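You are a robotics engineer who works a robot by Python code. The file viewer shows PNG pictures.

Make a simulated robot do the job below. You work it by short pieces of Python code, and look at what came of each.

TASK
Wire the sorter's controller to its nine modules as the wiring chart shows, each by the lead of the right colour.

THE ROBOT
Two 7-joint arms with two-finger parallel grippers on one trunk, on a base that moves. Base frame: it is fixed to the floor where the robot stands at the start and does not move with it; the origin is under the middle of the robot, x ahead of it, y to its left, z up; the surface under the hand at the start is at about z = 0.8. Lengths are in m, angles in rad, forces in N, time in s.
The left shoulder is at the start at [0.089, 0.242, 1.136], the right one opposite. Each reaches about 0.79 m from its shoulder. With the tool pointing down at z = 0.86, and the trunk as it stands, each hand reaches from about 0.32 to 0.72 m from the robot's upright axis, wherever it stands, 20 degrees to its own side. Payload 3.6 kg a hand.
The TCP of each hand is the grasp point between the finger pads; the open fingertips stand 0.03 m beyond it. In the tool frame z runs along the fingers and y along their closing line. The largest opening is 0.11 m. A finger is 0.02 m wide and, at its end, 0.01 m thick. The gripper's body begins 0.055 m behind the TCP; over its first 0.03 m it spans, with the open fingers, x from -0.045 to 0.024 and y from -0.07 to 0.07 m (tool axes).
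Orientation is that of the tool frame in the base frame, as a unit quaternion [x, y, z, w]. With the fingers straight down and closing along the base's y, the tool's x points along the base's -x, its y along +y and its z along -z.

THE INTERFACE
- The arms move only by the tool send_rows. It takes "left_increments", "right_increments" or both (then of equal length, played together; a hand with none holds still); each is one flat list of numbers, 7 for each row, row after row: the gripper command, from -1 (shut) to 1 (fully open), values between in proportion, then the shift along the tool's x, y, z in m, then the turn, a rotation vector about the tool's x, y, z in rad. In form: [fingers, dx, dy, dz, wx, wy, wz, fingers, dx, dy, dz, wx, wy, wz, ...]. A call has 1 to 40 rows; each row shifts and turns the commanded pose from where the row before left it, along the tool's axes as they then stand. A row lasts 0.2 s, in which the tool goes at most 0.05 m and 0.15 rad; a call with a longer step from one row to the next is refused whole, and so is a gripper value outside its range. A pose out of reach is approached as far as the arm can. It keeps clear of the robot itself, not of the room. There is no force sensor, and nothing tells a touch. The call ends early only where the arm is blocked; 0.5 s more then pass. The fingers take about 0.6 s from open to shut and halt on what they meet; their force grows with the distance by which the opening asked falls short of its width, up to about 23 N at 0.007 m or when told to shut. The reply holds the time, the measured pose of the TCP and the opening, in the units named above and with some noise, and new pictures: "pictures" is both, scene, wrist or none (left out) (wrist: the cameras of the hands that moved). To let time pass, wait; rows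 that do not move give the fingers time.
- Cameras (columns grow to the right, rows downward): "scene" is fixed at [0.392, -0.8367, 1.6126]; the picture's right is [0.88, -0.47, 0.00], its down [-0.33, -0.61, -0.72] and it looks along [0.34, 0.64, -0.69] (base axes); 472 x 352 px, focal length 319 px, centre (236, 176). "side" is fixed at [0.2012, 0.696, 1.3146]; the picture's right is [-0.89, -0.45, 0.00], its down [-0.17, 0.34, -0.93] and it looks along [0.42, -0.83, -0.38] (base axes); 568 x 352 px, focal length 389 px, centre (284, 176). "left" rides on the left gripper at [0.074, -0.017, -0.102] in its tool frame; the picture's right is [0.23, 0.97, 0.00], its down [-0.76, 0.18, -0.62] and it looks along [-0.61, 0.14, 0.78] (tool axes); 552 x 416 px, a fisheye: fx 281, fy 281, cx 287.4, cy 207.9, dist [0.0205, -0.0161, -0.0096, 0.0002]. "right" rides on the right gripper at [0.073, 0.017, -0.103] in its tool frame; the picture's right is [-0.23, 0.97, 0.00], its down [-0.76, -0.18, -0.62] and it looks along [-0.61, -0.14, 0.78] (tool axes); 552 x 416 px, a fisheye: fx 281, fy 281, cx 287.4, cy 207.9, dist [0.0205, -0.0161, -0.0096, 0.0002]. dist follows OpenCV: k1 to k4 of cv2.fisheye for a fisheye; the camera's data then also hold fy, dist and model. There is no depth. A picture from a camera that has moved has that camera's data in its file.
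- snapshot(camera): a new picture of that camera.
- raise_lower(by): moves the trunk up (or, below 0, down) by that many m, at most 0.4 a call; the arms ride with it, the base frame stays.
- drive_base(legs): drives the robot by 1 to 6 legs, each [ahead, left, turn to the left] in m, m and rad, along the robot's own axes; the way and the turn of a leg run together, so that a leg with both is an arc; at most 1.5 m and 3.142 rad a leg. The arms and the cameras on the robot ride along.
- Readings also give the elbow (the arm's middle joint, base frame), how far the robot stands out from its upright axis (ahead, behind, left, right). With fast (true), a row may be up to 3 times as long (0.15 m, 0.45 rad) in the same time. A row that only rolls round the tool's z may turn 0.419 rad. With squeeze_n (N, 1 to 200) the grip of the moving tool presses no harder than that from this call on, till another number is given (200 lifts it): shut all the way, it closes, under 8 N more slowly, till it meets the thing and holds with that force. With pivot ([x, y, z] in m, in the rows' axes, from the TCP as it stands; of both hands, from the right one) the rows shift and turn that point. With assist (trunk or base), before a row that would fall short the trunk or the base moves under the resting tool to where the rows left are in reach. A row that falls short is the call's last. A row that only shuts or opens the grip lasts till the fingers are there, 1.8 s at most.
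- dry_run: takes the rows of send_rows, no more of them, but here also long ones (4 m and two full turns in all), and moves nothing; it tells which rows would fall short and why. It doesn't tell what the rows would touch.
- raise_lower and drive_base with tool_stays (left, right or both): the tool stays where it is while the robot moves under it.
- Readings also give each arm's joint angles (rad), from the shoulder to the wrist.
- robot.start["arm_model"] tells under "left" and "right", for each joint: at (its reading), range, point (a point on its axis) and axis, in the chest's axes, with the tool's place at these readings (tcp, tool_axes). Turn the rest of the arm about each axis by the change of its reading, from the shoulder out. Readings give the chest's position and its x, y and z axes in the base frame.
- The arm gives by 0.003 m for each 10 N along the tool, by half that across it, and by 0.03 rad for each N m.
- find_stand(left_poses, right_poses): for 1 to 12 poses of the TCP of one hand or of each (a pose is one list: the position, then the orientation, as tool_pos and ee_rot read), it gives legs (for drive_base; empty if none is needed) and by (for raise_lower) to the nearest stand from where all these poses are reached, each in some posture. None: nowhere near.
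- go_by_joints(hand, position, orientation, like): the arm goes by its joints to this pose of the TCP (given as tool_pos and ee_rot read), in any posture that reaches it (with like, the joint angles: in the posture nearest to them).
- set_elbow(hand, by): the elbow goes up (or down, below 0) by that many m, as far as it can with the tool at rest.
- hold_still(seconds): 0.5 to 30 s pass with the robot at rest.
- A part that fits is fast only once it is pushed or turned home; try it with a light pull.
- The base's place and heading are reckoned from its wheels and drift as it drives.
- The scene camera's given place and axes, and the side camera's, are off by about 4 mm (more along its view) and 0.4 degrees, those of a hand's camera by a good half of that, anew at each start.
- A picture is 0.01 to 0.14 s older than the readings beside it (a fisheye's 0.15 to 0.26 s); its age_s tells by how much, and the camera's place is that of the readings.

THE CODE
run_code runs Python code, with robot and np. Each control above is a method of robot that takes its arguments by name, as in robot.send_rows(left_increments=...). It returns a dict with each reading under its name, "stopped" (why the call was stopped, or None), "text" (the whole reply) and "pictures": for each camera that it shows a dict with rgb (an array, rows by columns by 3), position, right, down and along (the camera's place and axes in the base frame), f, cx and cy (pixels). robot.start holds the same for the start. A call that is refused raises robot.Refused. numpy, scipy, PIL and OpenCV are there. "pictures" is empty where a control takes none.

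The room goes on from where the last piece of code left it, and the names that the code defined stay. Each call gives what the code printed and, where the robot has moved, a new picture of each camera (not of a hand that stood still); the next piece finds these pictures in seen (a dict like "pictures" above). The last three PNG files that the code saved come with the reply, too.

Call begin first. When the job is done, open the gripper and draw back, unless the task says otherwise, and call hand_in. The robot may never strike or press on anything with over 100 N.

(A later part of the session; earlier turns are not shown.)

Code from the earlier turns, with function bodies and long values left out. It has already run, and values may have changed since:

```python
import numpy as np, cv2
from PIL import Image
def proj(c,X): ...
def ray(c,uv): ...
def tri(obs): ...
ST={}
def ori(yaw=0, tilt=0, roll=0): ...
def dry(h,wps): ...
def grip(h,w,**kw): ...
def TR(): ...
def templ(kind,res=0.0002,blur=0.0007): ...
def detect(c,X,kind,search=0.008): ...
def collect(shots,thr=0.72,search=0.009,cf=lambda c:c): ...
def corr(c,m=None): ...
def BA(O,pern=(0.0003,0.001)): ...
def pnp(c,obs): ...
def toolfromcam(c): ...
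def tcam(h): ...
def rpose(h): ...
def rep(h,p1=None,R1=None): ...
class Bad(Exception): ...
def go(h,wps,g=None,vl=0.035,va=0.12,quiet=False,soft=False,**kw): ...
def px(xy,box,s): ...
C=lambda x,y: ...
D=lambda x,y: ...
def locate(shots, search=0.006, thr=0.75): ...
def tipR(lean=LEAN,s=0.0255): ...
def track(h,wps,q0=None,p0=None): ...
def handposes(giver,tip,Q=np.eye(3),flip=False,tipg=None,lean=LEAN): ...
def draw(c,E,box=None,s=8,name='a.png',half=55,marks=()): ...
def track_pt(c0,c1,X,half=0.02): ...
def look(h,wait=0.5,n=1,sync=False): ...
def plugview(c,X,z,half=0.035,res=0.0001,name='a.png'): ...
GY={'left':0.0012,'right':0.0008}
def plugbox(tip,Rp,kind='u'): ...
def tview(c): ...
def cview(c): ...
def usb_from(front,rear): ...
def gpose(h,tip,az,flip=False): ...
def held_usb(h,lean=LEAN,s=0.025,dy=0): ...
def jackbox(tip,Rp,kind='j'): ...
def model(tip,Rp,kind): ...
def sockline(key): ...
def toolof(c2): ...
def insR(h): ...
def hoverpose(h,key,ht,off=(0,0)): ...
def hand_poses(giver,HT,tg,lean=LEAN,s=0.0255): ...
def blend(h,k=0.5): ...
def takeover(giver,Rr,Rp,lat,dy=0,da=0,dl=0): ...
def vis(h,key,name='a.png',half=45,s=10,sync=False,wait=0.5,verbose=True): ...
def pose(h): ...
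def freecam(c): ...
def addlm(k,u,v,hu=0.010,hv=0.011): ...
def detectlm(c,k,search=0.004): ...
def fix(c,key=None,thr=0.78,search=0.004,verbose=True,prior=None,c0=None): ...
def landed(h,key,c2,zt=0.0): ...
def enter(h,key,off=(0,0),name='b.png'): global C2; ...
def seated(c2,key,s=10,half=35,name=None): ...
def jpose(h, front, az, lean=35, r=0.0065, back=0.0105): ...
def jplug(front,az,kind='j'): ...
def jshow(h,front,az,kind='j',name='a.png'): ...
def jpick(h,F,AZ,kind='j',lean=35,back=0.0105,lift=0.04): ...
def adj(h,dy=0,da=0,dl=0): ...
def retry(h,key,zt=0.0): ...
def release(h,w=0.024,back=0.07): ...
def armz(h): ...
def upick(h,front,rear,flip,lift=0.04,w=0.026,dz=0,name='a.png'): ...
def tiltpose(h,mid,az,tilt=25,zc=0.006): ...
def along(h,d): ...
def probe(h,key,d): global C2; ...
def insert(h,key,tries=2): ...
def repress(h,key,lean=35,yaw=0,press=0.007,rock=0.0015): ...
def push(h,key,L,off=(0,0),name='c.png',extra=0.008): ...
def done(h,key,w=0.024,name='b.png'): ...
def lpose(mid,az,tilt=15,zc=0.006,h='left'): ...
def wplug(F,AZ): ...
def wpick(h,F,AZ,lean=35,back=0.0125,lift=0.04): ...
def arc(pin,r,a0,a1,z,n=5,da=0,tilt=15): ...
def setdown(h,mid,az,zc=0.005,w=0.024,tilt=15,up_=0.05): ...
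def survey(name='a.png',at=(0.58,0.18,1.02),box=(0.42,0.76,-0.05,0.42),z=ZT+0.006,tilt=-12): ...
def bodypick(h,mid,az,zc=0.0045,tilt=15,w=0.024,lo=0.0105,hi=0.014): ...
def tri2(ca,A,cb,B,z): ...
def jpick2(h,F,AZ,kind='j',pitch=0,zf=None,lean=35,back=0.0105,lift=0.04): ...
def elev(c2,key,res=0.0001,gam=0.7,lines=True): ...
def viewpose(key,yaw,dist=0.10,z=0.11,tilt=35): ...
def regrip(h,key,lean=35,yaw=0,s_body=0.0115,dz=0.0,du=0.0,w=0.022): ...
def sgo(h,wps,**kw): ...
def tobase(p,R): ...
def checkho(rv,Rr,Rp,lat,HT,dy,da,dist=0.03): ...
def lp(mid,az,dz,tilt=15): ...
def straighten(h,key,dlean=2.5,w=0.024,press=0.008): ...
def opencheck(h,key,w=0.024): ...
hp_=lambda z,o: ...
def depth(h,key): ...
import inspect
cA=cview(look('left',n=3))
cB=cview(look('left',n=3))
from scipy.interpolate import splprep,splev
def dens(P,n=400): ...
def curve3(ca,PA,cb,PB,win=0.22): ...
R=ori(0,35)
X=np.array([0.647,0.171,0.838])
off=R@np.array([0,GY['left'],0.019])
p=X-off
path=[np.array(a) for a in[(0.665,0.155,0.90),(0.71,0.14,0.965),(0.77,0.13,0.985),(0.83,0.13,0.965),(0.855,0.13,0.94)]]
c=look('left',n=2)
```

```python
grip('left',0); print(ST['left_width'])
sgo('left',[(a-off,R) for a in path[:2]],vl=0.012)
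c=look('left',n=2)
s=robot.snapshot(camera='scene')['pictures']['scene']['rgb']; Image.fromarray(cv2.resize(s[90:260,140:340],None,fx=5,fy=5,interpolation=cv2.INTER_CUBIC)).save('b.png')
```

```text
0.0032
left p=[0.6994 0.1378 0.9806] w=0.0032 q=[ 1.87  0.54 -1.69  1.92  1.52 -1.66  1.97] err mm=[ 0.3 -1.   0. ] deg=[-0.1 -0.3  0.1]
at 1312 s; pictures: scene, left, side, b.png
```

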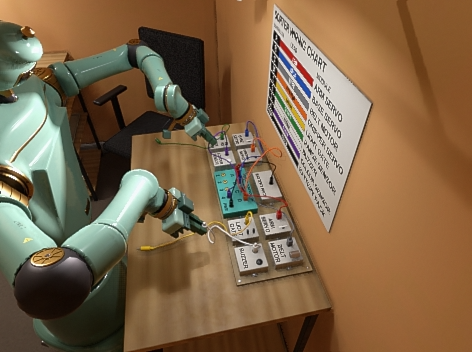

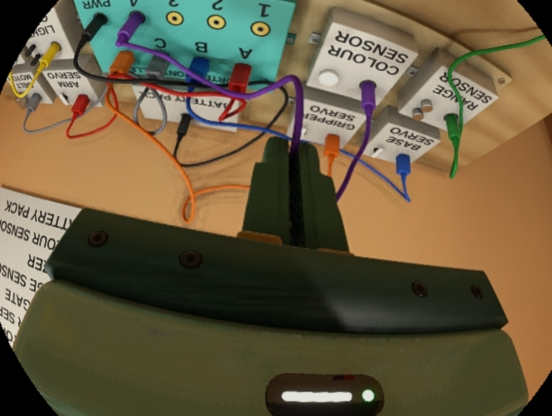

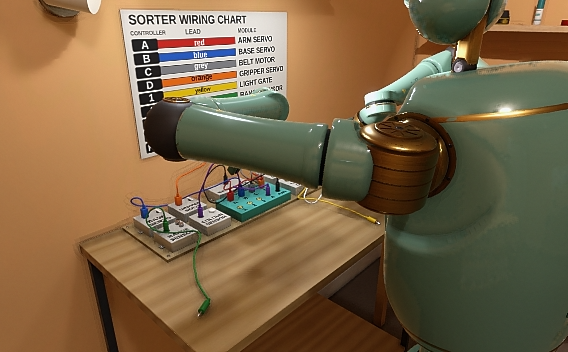

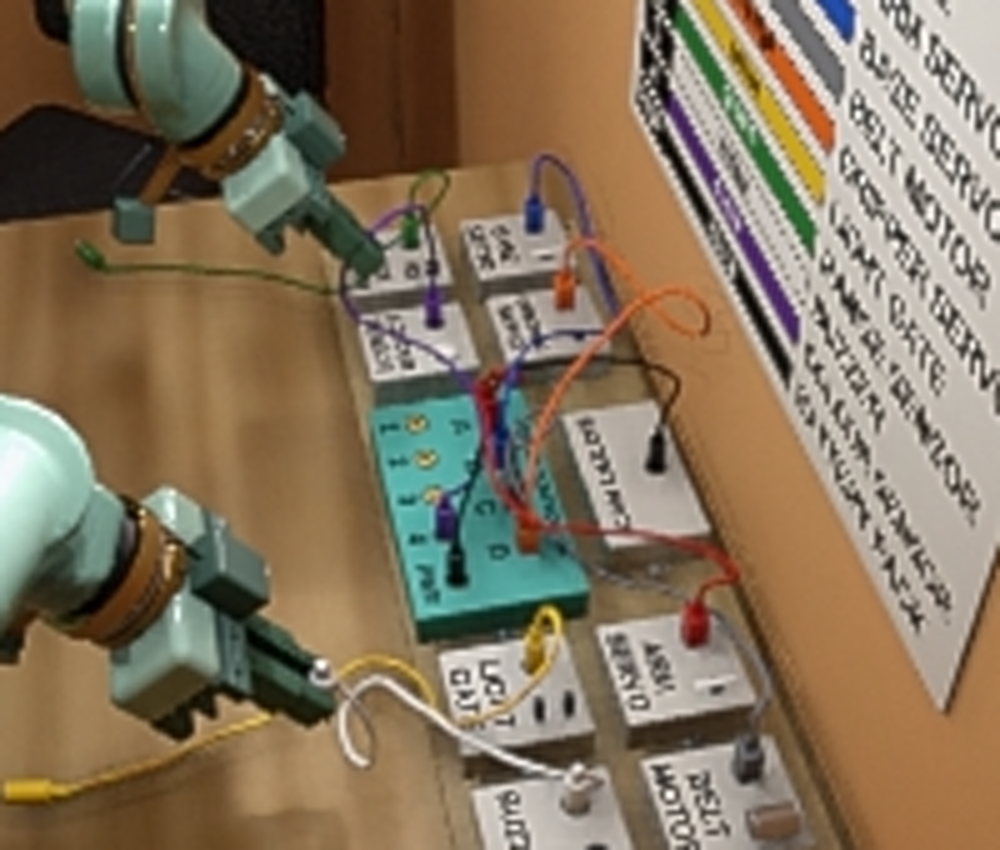

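```python
def gp(X,R): return (np.array(X)-R@np.array([0,GY['left'],0.019]),R)
sgo('left',[gp((0.77,0.145,0.975),ori(5,35)),gp((0.815,0.15,0.96),ori(12,35))],vl=0.01)
c=look('left',n=2)
s=robot.snapshot(camera='scene')['pictures']['scene']['rgb']; Image.fromarray(cv2.resize(s[90:260,140:340],None,fx=5,fy=5,interpolation=cv2.INTER_CUBIC)).save('b.png')
s=robot.snapshot(camera='side')['pictures']['side']['rgb']; Image.fromarray(cv2.resize(s[120:270,110:330],None,fx=5,fy=5,interpolation=cv2.INTER_CUBIC)).save('a.png')
```

```text
left p=[0.8061 0.1486 0.9744] w=0.0032 q=[ 1.81  0.35 -1.66  1.39  1.5  -1.6   1.82] err mm=[ 1.5  2.  -1.2] deg=[ 0.1 -0.3  0.1]
at 1315 s; pictures: scene, left, side, b.png, a.png
```

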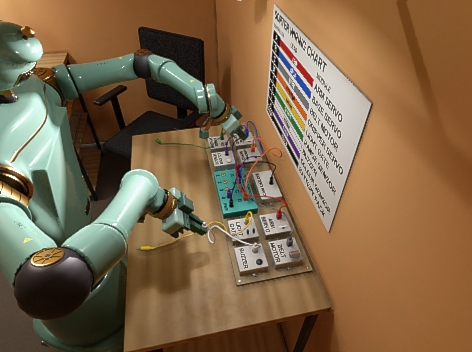

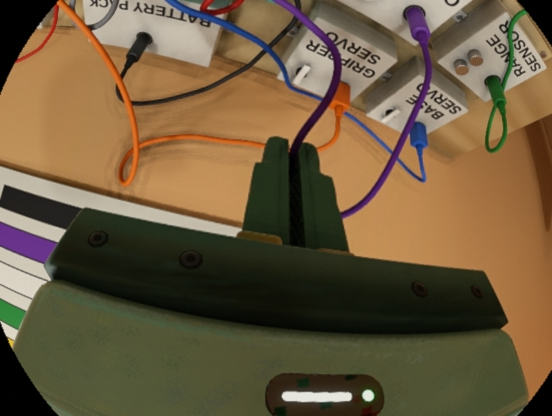

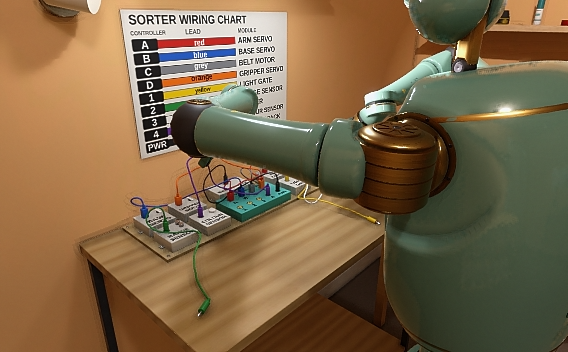

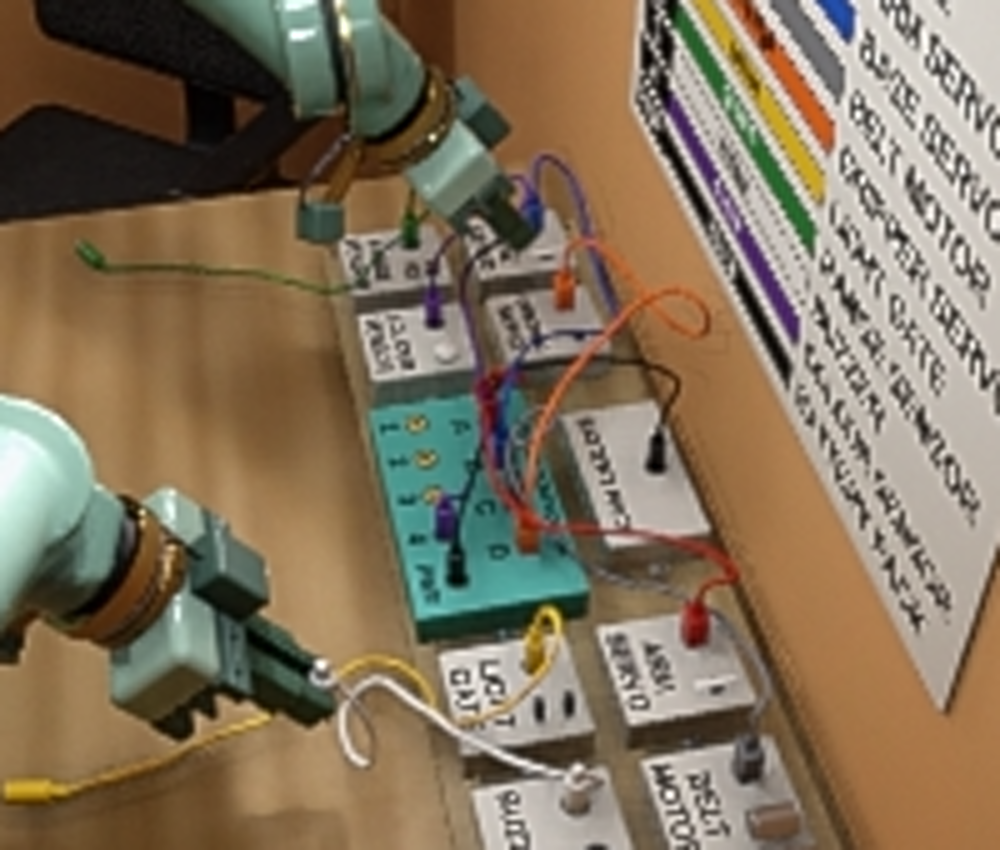

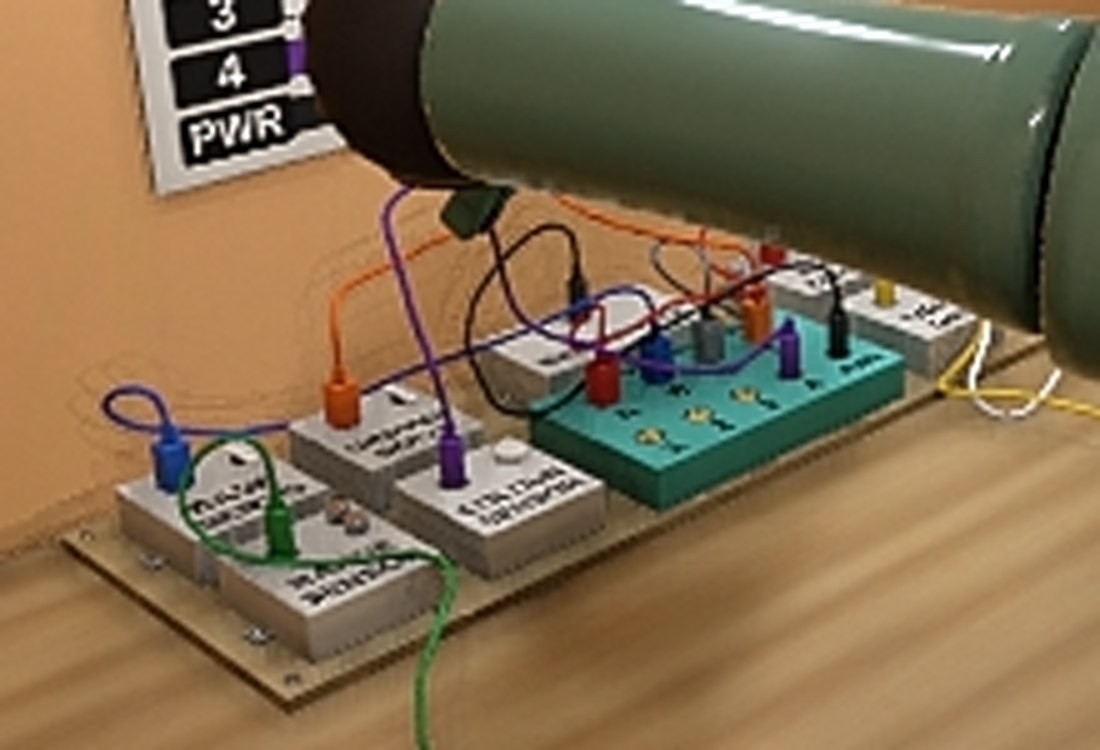

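```python
sgo('left',[gp((0.84,0.15,0.935),ori(15,35))],vl=0.01,quiet=True)
grip('left',0.025); p,R=pose('left')
sgo('left',[(p-0.05*R[:,2]+[0,0,0.01],R),(np.array([0.70,0.16,1.04]),ori(5,30)),(np.array([0.62,0.16,1.0]),ori(0,25))],vl=0.015)
grip('left',0.11)
c=look('left',n=2); Image.fromarray(cv2.resize(c['rgb'],None,fx=2.5,fy=2.5,interpolation=cv2.INTER_CUBIC)).save('c.png')
s=robot.snapshot(camera='scene')['pictures']['scene']['rgb']; Image.fromarray(cv2.resize(s[90:260,140:340],None,fx=5,fy=5,interpolation=cv2.INTER_CUBIC)).save('b.png')
s=robot.snapshot(camera='side')['pictures']['side']['rgb']; Image.fromarray(cv2.resize(s[120:270,110:330],None,fx=5,fy=5,interpolation=cv2.INTER_CUBIC)).save('a.png')
```

```text
left p=[0.6194 0.1612 0.9985] w=0.0249 q=[ 1.97  0.65 -1.67  2.15  1.82 -1.78  2.09] err mm=[-0.6  1.2 -1.5] deg=[-0.2 -0.5  0.1]
at 1322 s; pictures: scene, left, side, c.png, b.png, a.png
```

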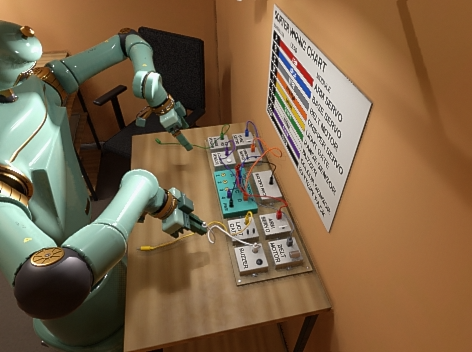

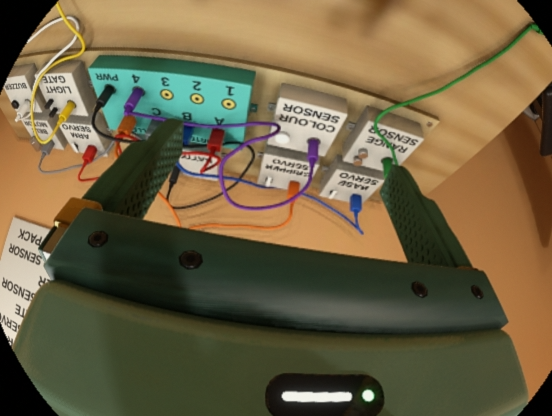

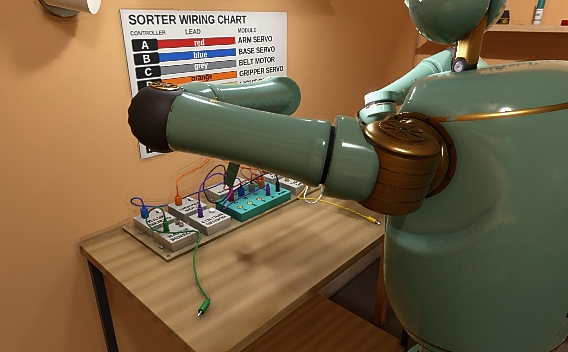

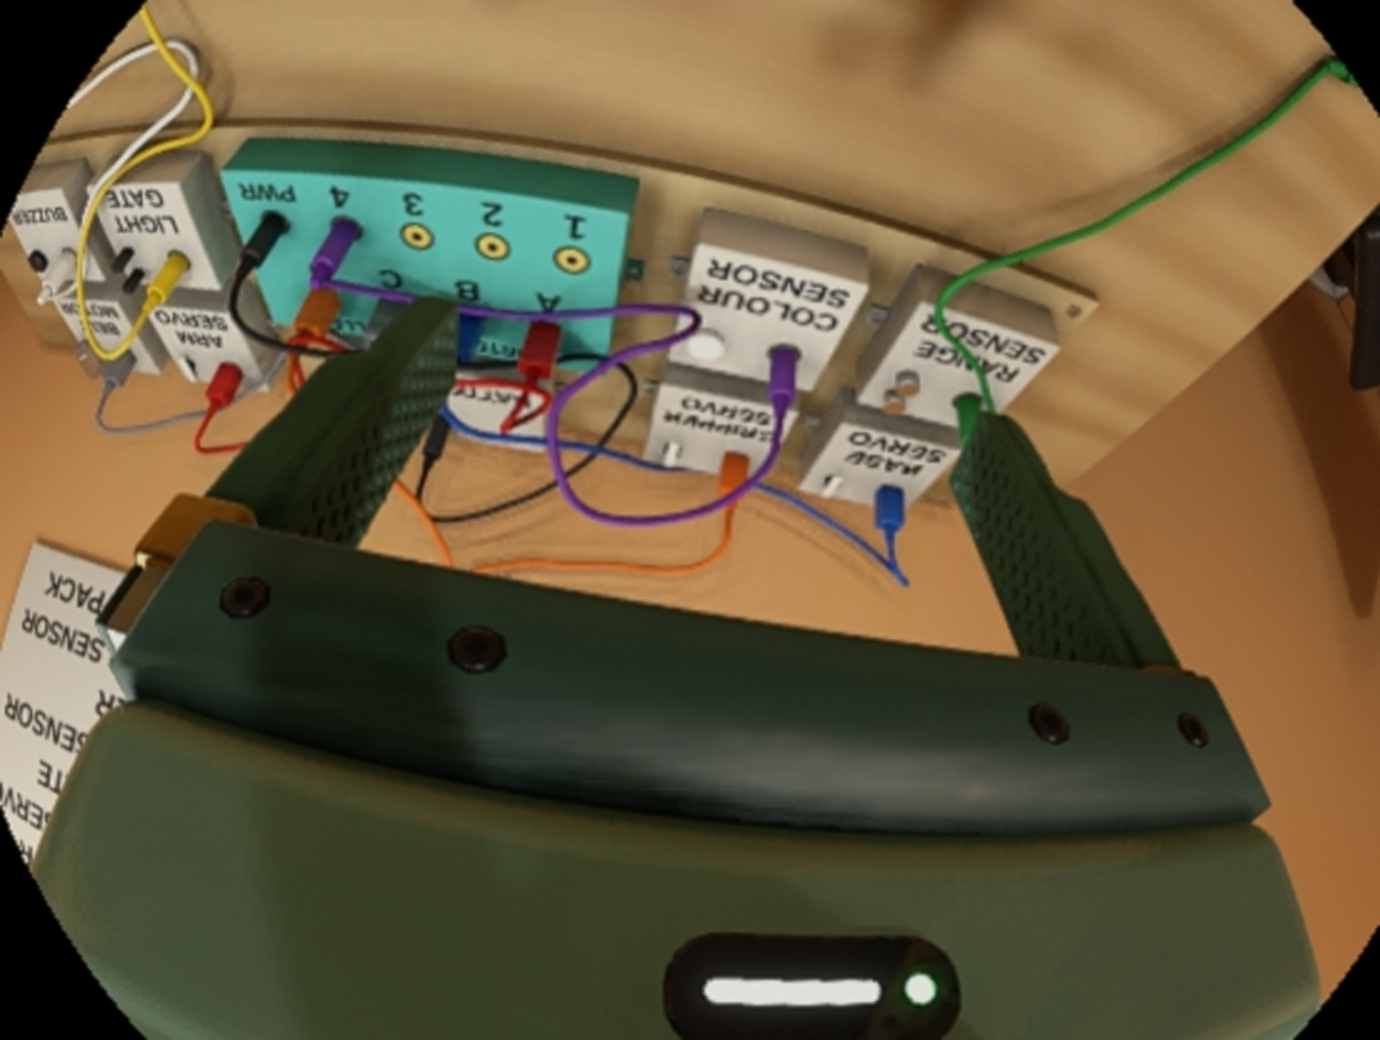

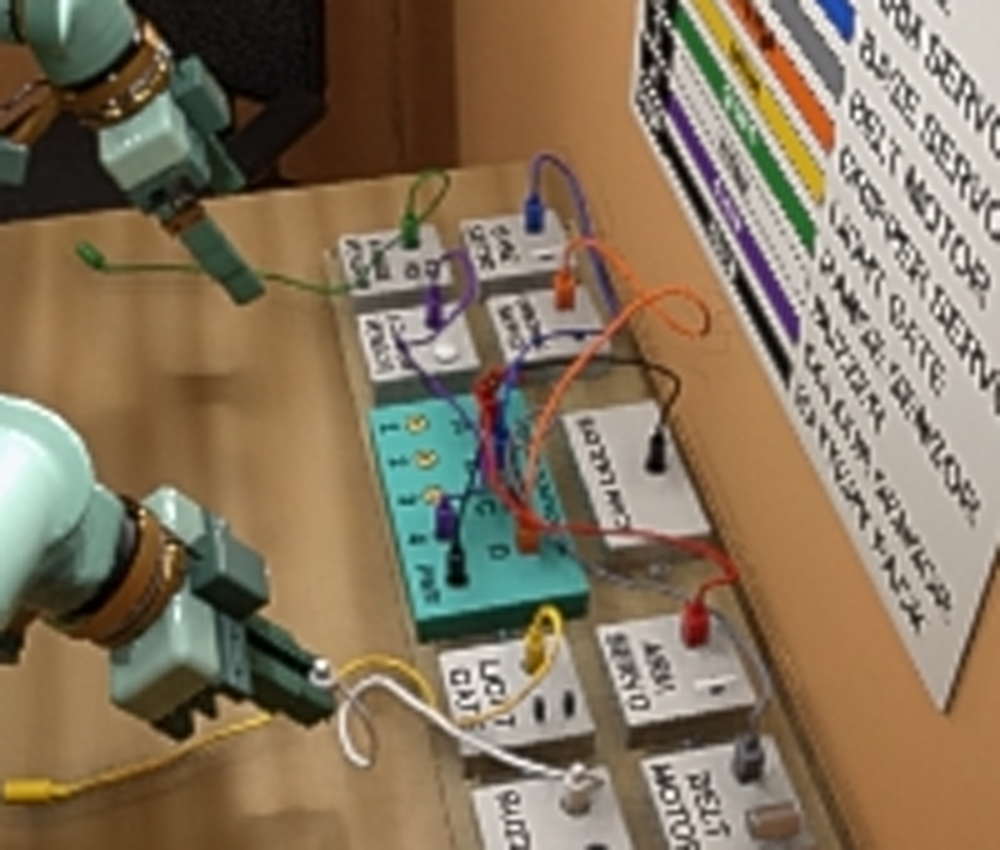

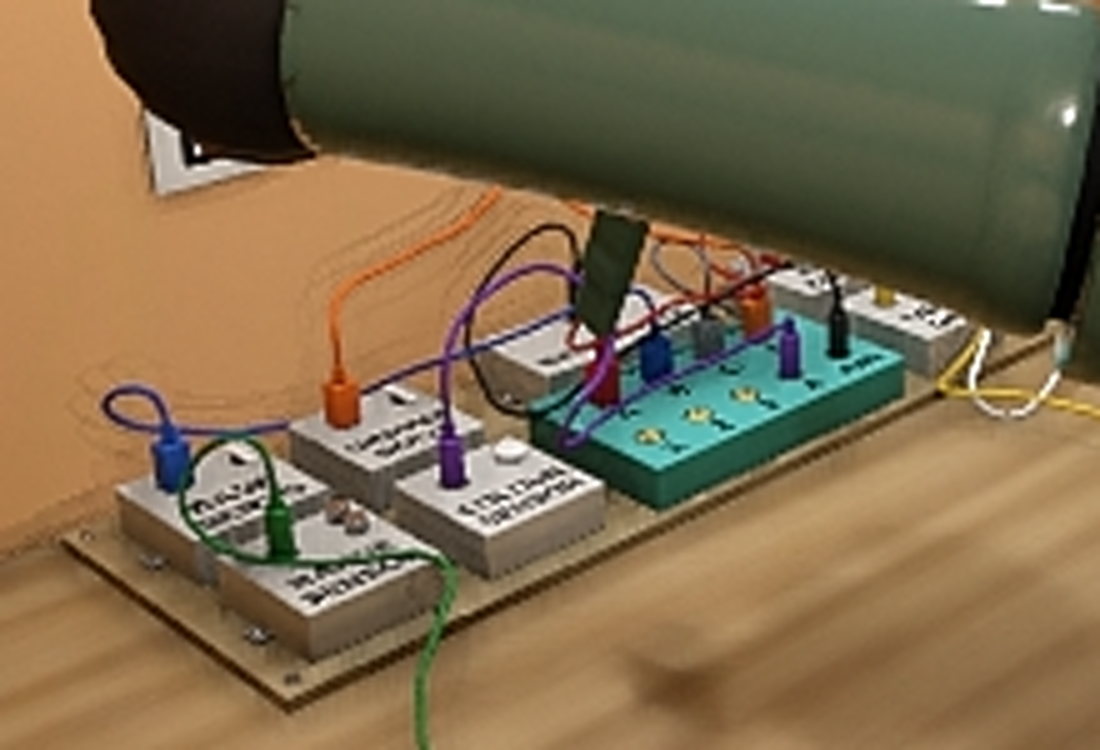

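```python
sgo('left',[(np.array([0.56,0.36,1.04]),ori(-25,-10))],quiet=True)
sgo('right',[hoverpose('right','3',0.06,(-0.09,-0.10)),hoverpose('right','3',0.02,(-0.06,0.0)),hoverpose('right','3',0.008,(-0.03,0.0))],vl=0.015,quiet=True)
d,c2=vis('right','3',None,sync=True)
sgo('right',[hoverpose('right','3',0.005,(0.0,0.0))],vl=0.006,quiet=True)
d,c2=vis('right','3',half=70,s=7,sync=True)
```

```text
pnp n=10 rms 0.06 rot [-0. -2.  1.] | tip [-29.   -0.4   8.2] cmd [-30.   0.   8.] read [-30.9   0.3   7.8] w 0.0115
  pnp n=9 rms 0.04 rot [ 0. -2.  1.] | tip [-0.8 -0.6  4.7] cmd [0. 0. 5.] read [-1.4 -0.7  4.4] w 0.0115
at 1331 s; pictures: scene, right, left, side, a.png
```

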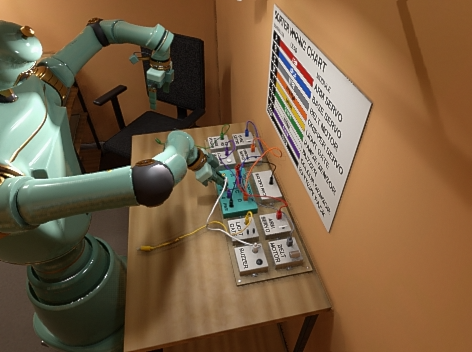

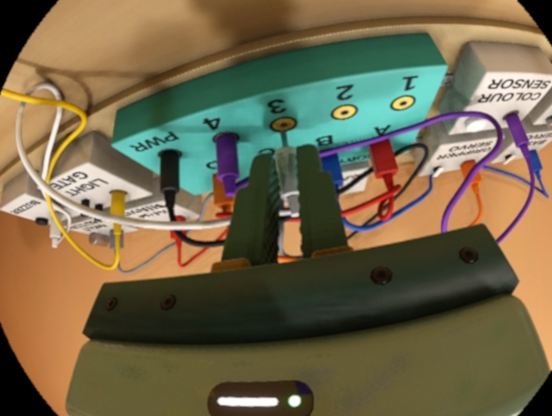

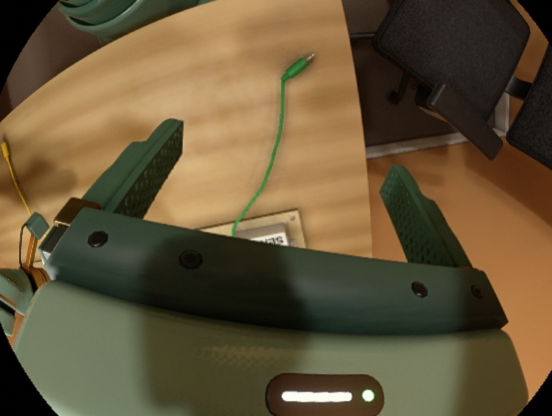

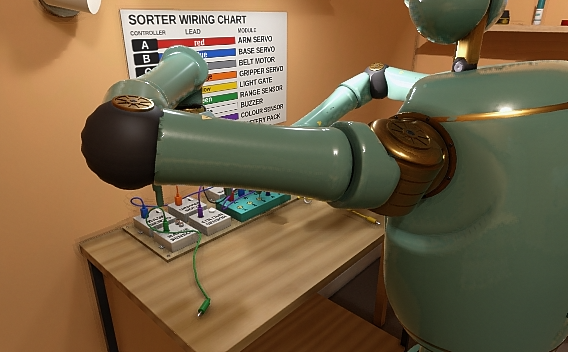

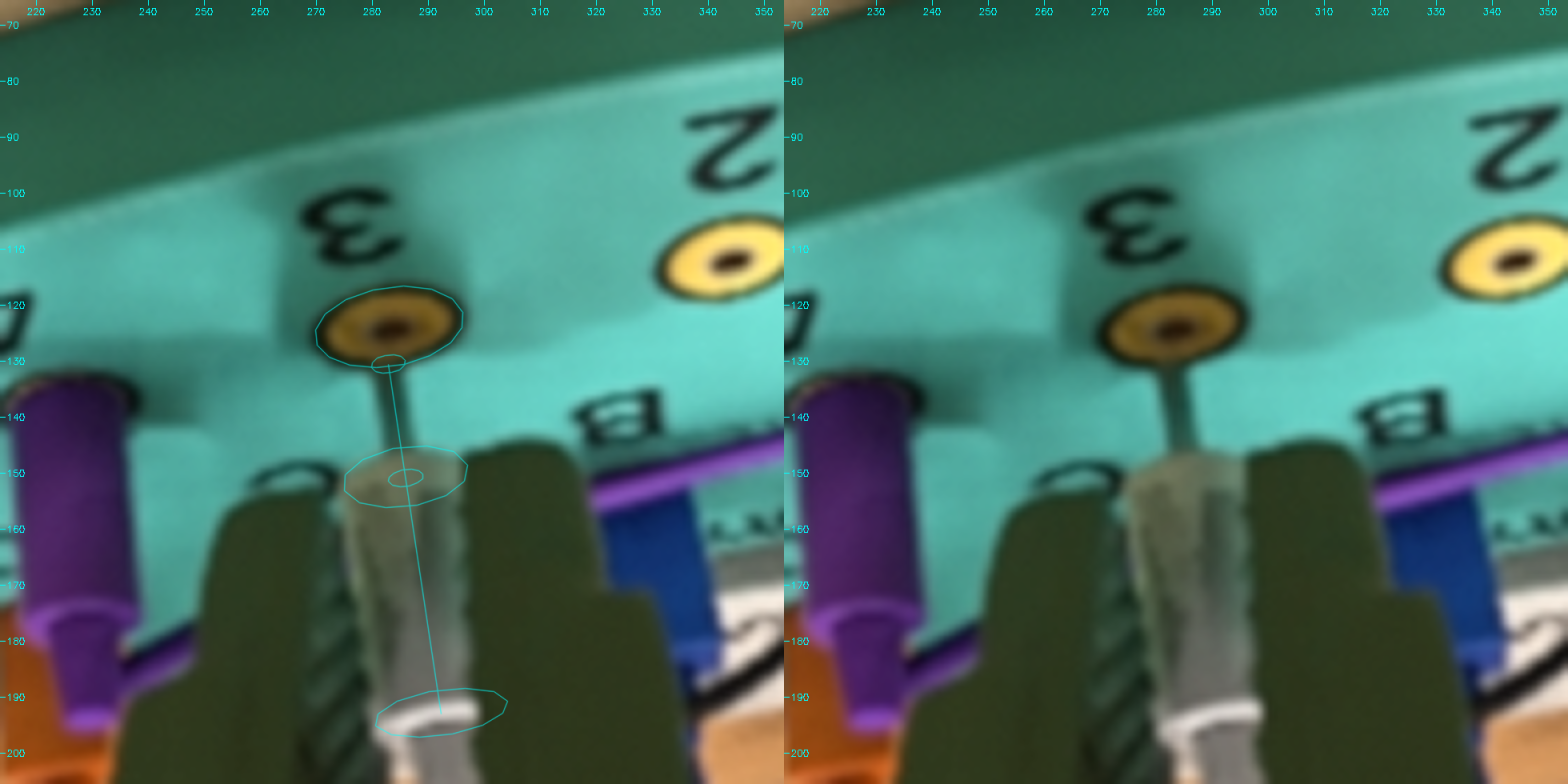

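```python
adj('right',0,-0.0012)
ok=insert('right','3'); print(ok,depth('right','3'))
if depth('right','3')<-0.011: opencheck('right','3',w=0.024)
```

```text
pnp n=10 rms 0.07 rot [-0. -1.  1.] | tip [-0.   0.9  3.8] cmd [0. 0. 4.] read [-1.3  1.3  4.1] w 0.0115
  pnp n=10 rms 0.06 rot [-0. -2.  1.] | tip [ 0.4 -0.1  3.2] cmd [0. 0. 3.] read [-1.3  0.4  1.8] w 0.0115
  pnp n=10 rms 0.06 rot [-3. -0.  3.] | tip [ 0.6  0.  -3.9] cmd [ 0.   0.  -4.5] read [-0.2  0.3 -4.4] w 0.0115
  pnp n=7 rms 0.09 rot [-5.  0.  1.] | tip [ 0.7  0.1 -7.2] cmd [ 0.  0. -9.] read [ 0.  -0.4 -8.3] w 0.0115
  pnp n=10 rms 0.07 rot [-9. -1.  2.] | tip [  0.7   0.1 -11.3] cmd [  0.5   0.1 -14.5] read [ -0.    0.  -10.8] w 0.0115
  pnp n=9 rms 0.10 rot [-7. -2.  2.] | tip [  0.7   0.  -13.1] cmd [  0.5   0.  -18.5] read [  0.2   0.6 -12.2] w 0.0115
  pnp n=9 rms 0.09 rot [-12.  -3.   2.] | tip [  0.9   0.1 -13.4] cmd [  0.5   0.  -21.5] read [ -0.5  -0.6 -14.3] w 0.0115
  pnp n=10 rms 0.06 rot [-2. -2.  0.] | tip [  1.    0.  -13.4] cmd [  0.6   0.  -11.8] read [ -1.2  -0.6 -13.3] w 0.0115
  pnp n=9 rms 0.10 rot [-14.  -3.   3.] | tip [  1.1   0.1 -13.7] cmd [  0.6   0.  -21.4] read [ -0.6   0.3 -13.1] w 0.0115
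pushed to -13.4, light pull -13.4, pressed again -13.7, corrected depth -12.9
True -0.013856267288139046
  pnp n=10 rms 0.08 rot [-5. -2.  0.] | tip [ -0.5   0.6 -13.1] cmd [  0.6   0.  -13.9] read [ -2.1   0.9 -13.7] w 0.0246
at 1347 s; pictures: scene, right, side, c.png, b.png
```

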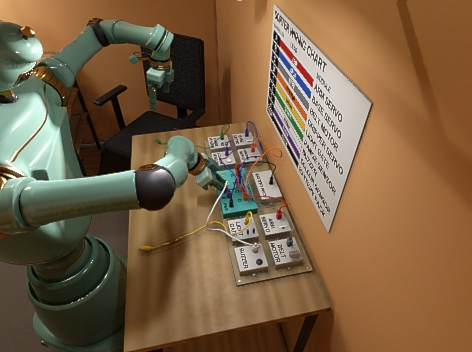

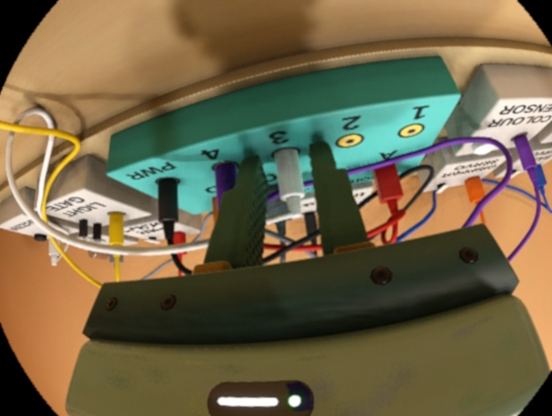

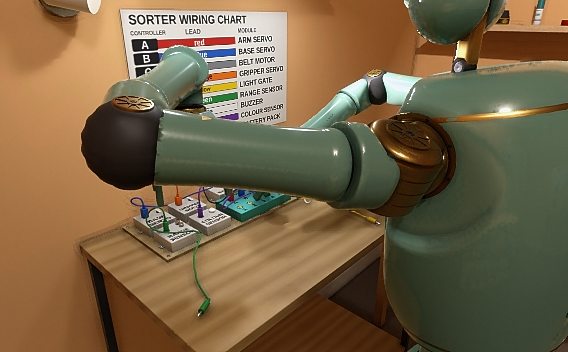

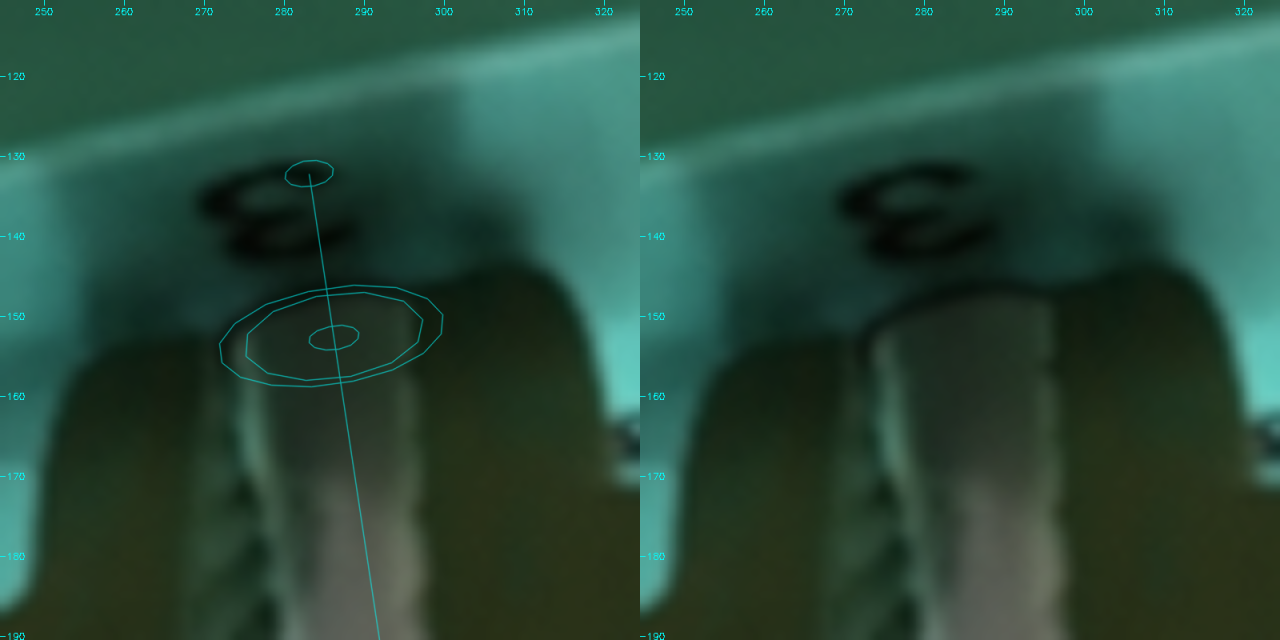

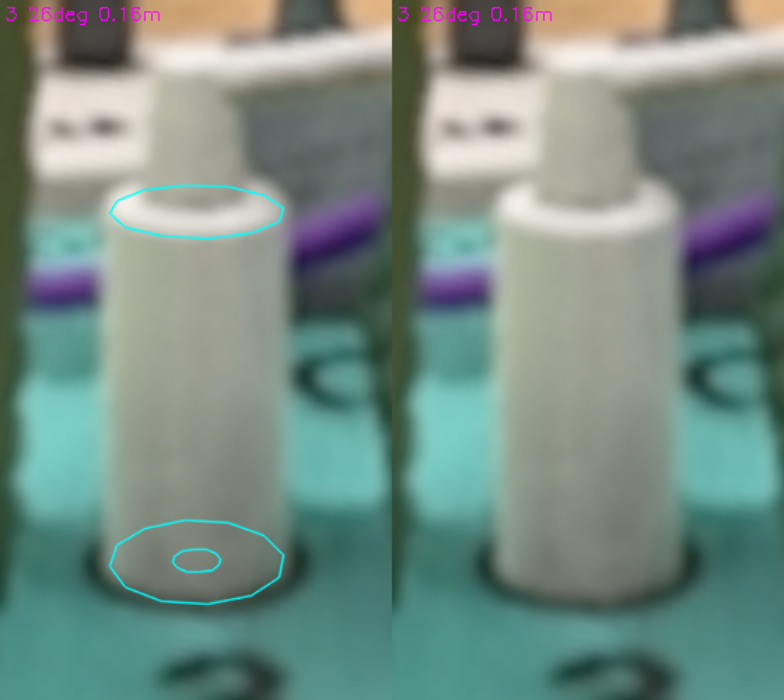

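```python
c2=done('right','3',0.024,name='c.png')
print(pose('right'))
sgo('right',[hoverpose0 for hoverpose0 in [(np.array([0.66,-0.004,0.90]),ori(0,37))]],vl=0.015,quiet=True)
grip('right',0.11)
c2,ob=fix(look('right',n=3))
Image.fromarray(np.vstack([np.hstack([elev(c2,k) for k in ['PWR','4','3']]),np.hstack([elev(c2,k,lines=False) for k in ['PWR','4','3']])])).save('a.png')
```

```text
pnp n=9 rms 0.05 rot [-2. -1.  0.] |(key, yaw, dist=0.1, z=0.11, tilt=35)
(array([0.6459, 0.0332, 0.9283]), array([[-0.7973,  0.0101,  0.6035],
       [ 0.0076,  0.9999, -0.0066],
       [-0.6035, -0.0007, -0.7974]]))
  pnp n=9 rms 0.05 rot [3. 3. 2.] |
at 1353 s; pictures: scene, right, side, c.png, a.png
```

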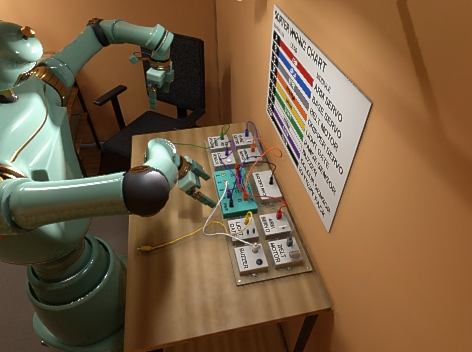

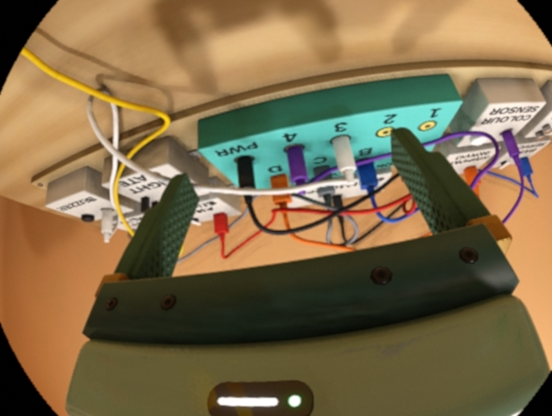

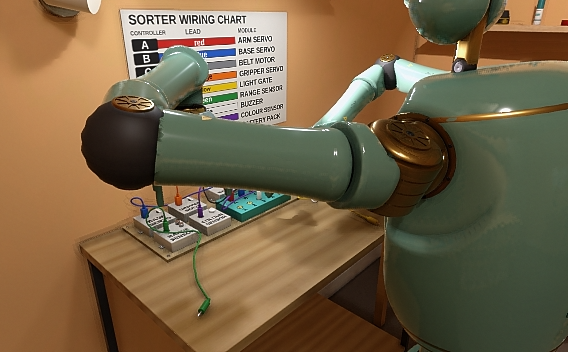

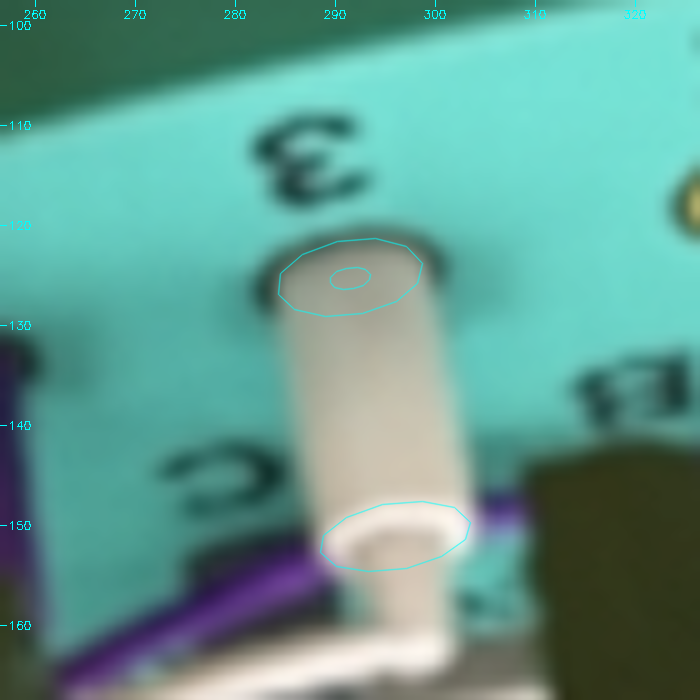

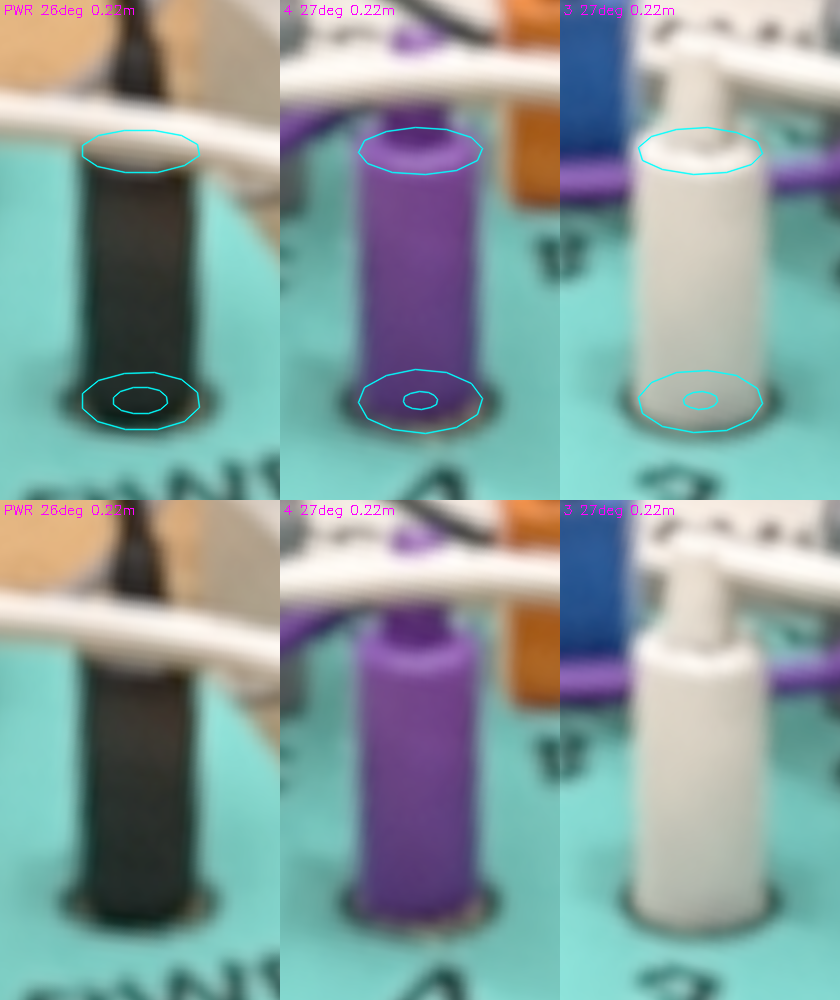

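```python
grip('right',0.022)
c2=regrip('right','4',lean=35,dz=0.0006,du=0.0003,w=0.022)
```

```text
pnp n=8 rms 0.05 rot [1. 2. 3.] | tip [-28.4   0.1  -9.2] cmd [-29.7   0.3  -7.9] read [-29.8  -0.3  -8.8] w 0.0221
  pnp n=10 rms 0.08 rot [3. 3. 3.] | tip [ -0.9   0.6 -13. ] cmd [  0.3   0.  -12.9] read [ -1.8   0.2 -12.6] w 0.0225
  pnp n=10 rms 0.07 rot [3. 4. 3.] | tip [ -0.2   0.  -13.1] cmd [  0.3   0.  -12.9] read [ -1.9  -1.7 -12.5] w 0.0225
at 1360 s; pictures: scene, right, side, a.png
```

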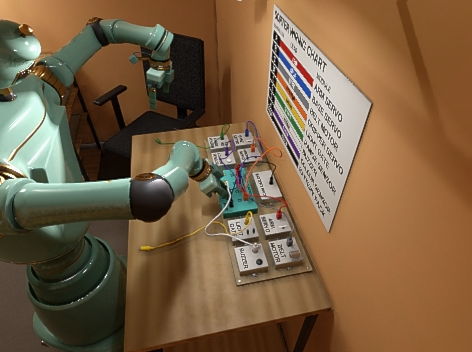

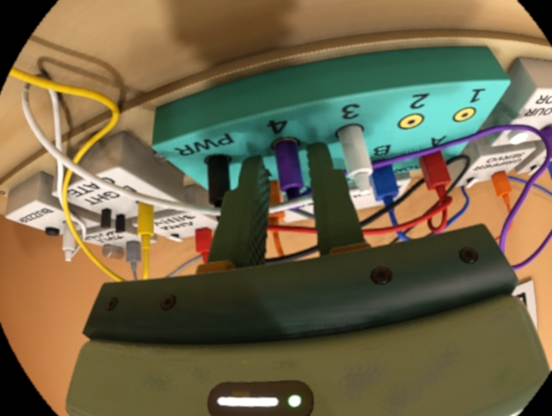

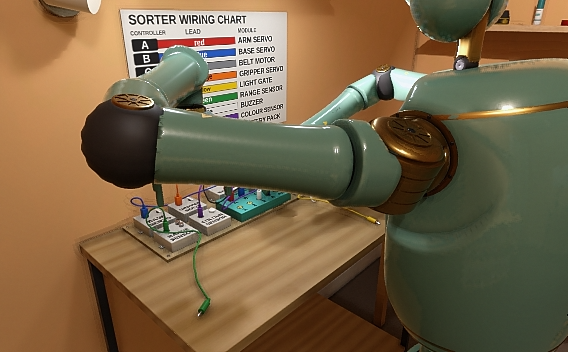

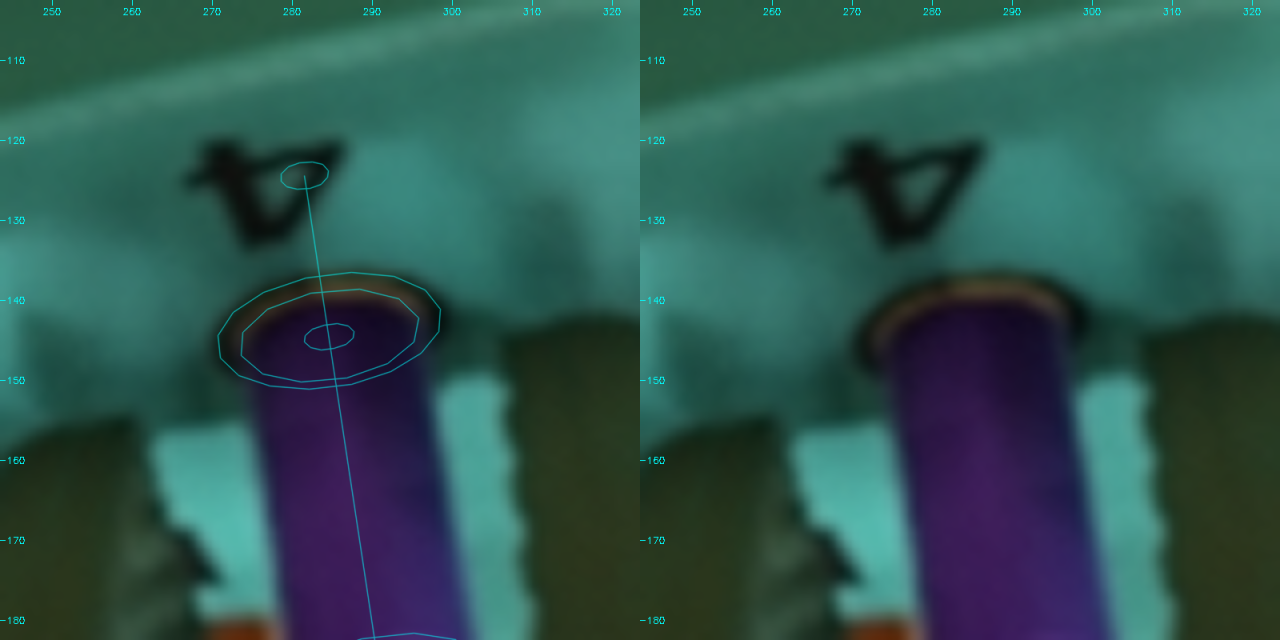

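```python
E=straighten('right','4',dlean=1.5,w=0.022)
Image.fromarray(cv2.resize(np.hstack(E),None,fx=1.3,fy=1.3)).save('b.png')
```

```text
pnp n=9 rms 0.07 rot [-1.  0. -5.] | tip [ -0.4  -0.1 -12.8] cmd [ -0.2   0.  -13.1] read [ -1.1  -0.6 -13.1] w 0.0118
  pnp n=9 rms 0.12 rot [-14.   4.   4.] | tip [  0.1   0.2 -13.2] cmd [ -0.9   0.  -20.8] read [ -1.1   0.4 -12.5] w 0.0118
  pnp n=9 rms 0.04 rot [0. 1. 0.] | tip [  1.5   0.2 -14. ] cmd [  0.1   0.2 -13.7] read [  0.4   0.4 -14.1] w 0.0222
at 1366 s; pictures: scene, side, b.png
```

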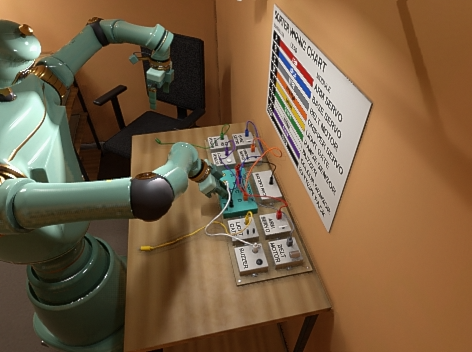

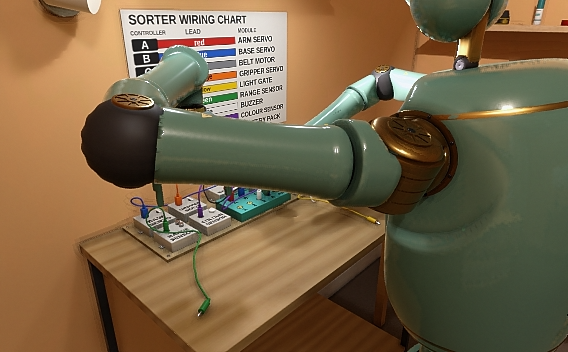

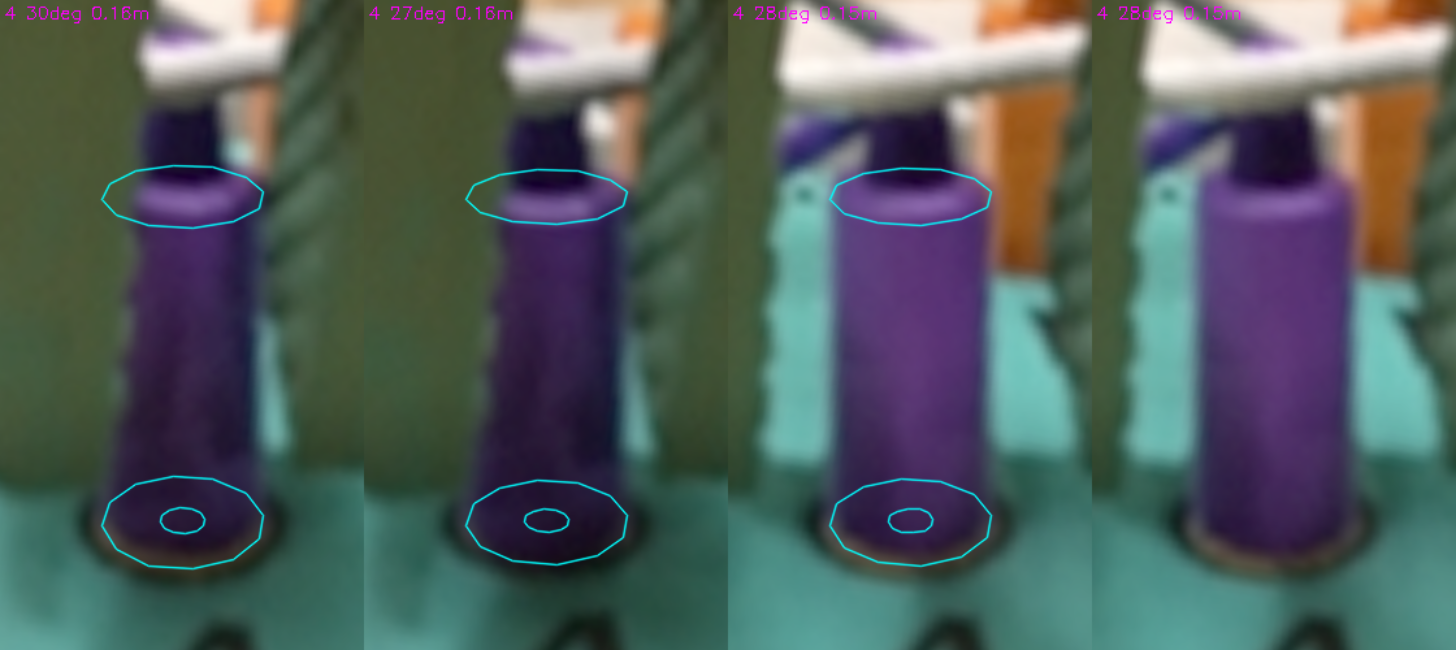

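```python
h='right';key='4'
go(h,[hoverpose(h,key,-0.0130,(0.0,0))],vl=0.002,quiet=True); d,c2=vis(h,key,None,sync=True)
grip(h,0); d0,c2=vis(h,key,None,sync=True)
go(h,[hoverpose(h,key,d0[2]-0.008,(d0[0]-0.001,d0[1]))],vl=0.0015,quiet=True); d,c2=vis(h,key,None); E1=elev(c2,key,lines=False)
go(h,[hoverpose(h,key,d[2]+0.0016,(d0[0]-0.001,d0[1]))],vl=0.002,quiet=True); d2,c2=vis(h,key,None); E2=elev(c2,key,lines=False)
go(h,[hoverpose(h,key,d[2]-0.008,(d0[0]-0.001,d0[1]))],vl=0.0015,quiet=True); d,c2=vis(h,key,None)
go(h,[hoverpose(h,key,d[2]-0.001,(d0[0]-0.0012,d0[1]))],vl=0.002,quiet=True); d,c2=vis(h,key,None); E3=elev(c2,key,lines=False)
grip(h,0.022); d,c2=vis(h,key,None,sync=True)
Image.fromarray(cv2.resize(np.hstack([E1,E2,E3,elev(c2,key),elev(c2,key,lines=False)]),None,fx=1.2,fy=1.2)).save('b.png')
```

```text
pnp n=10 rms 0.06 rot [-1.  1.  0.] | tip [  0.2  -0.4 -13.2] cmd [  0.   0. -13.] read [ -1.1  -1.7 -13.7] w 0.022
  pnp n=8 rms 0.08 rot [ 1. -0.  1.] | tip [  0.2  -0.1 -13.1] cmd [  0.2  -0.4 -13.2] read [ -0.8  -0.2 -13.9] w 0.0115
  pnp n=9 rms 0.10 rot [-8. -0.  3.] | tip [  0.2   0.1 -13.3] cmd [ -0.8  -0.1 -21.1] read [ -0.6   0.1 -14.2] w 0.0115
  pnp n=8 rms 0.08 rot [1. 1. 2.] | tip [  0.1   0.1 -13.1] cmd [ -0.8  -0.1 -11.7] read [ -1.   -0.8 -13.8] w 0.0115
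  pnp n=10 rms 0.10 rot [-13.   3.   6.] | tip [  0.2   0.1 -13.2] cmd [ -0.8  -0.1 -21.3] read [ -0.7   0.1 -13. ] w 0.0115
  pnp n=9 rms 0.08 rot [-2.  0.  2.] | tip [  0.1   0.  -13.3] cmd [ -1.   -0.1 -14.2] read [ -0.7  -0.6 -14. ] w 0.0115
  pnp n=9 rms 0.08 rot [-2. -1.  2.] | tip [ -0.6  -0.8 -14.8] cmd [ -1.   -0.1 -14.2] read [ -1.8  -0.3 -15. ] w 0.022
at 1377 s; pictures: scene, side, b.png
```

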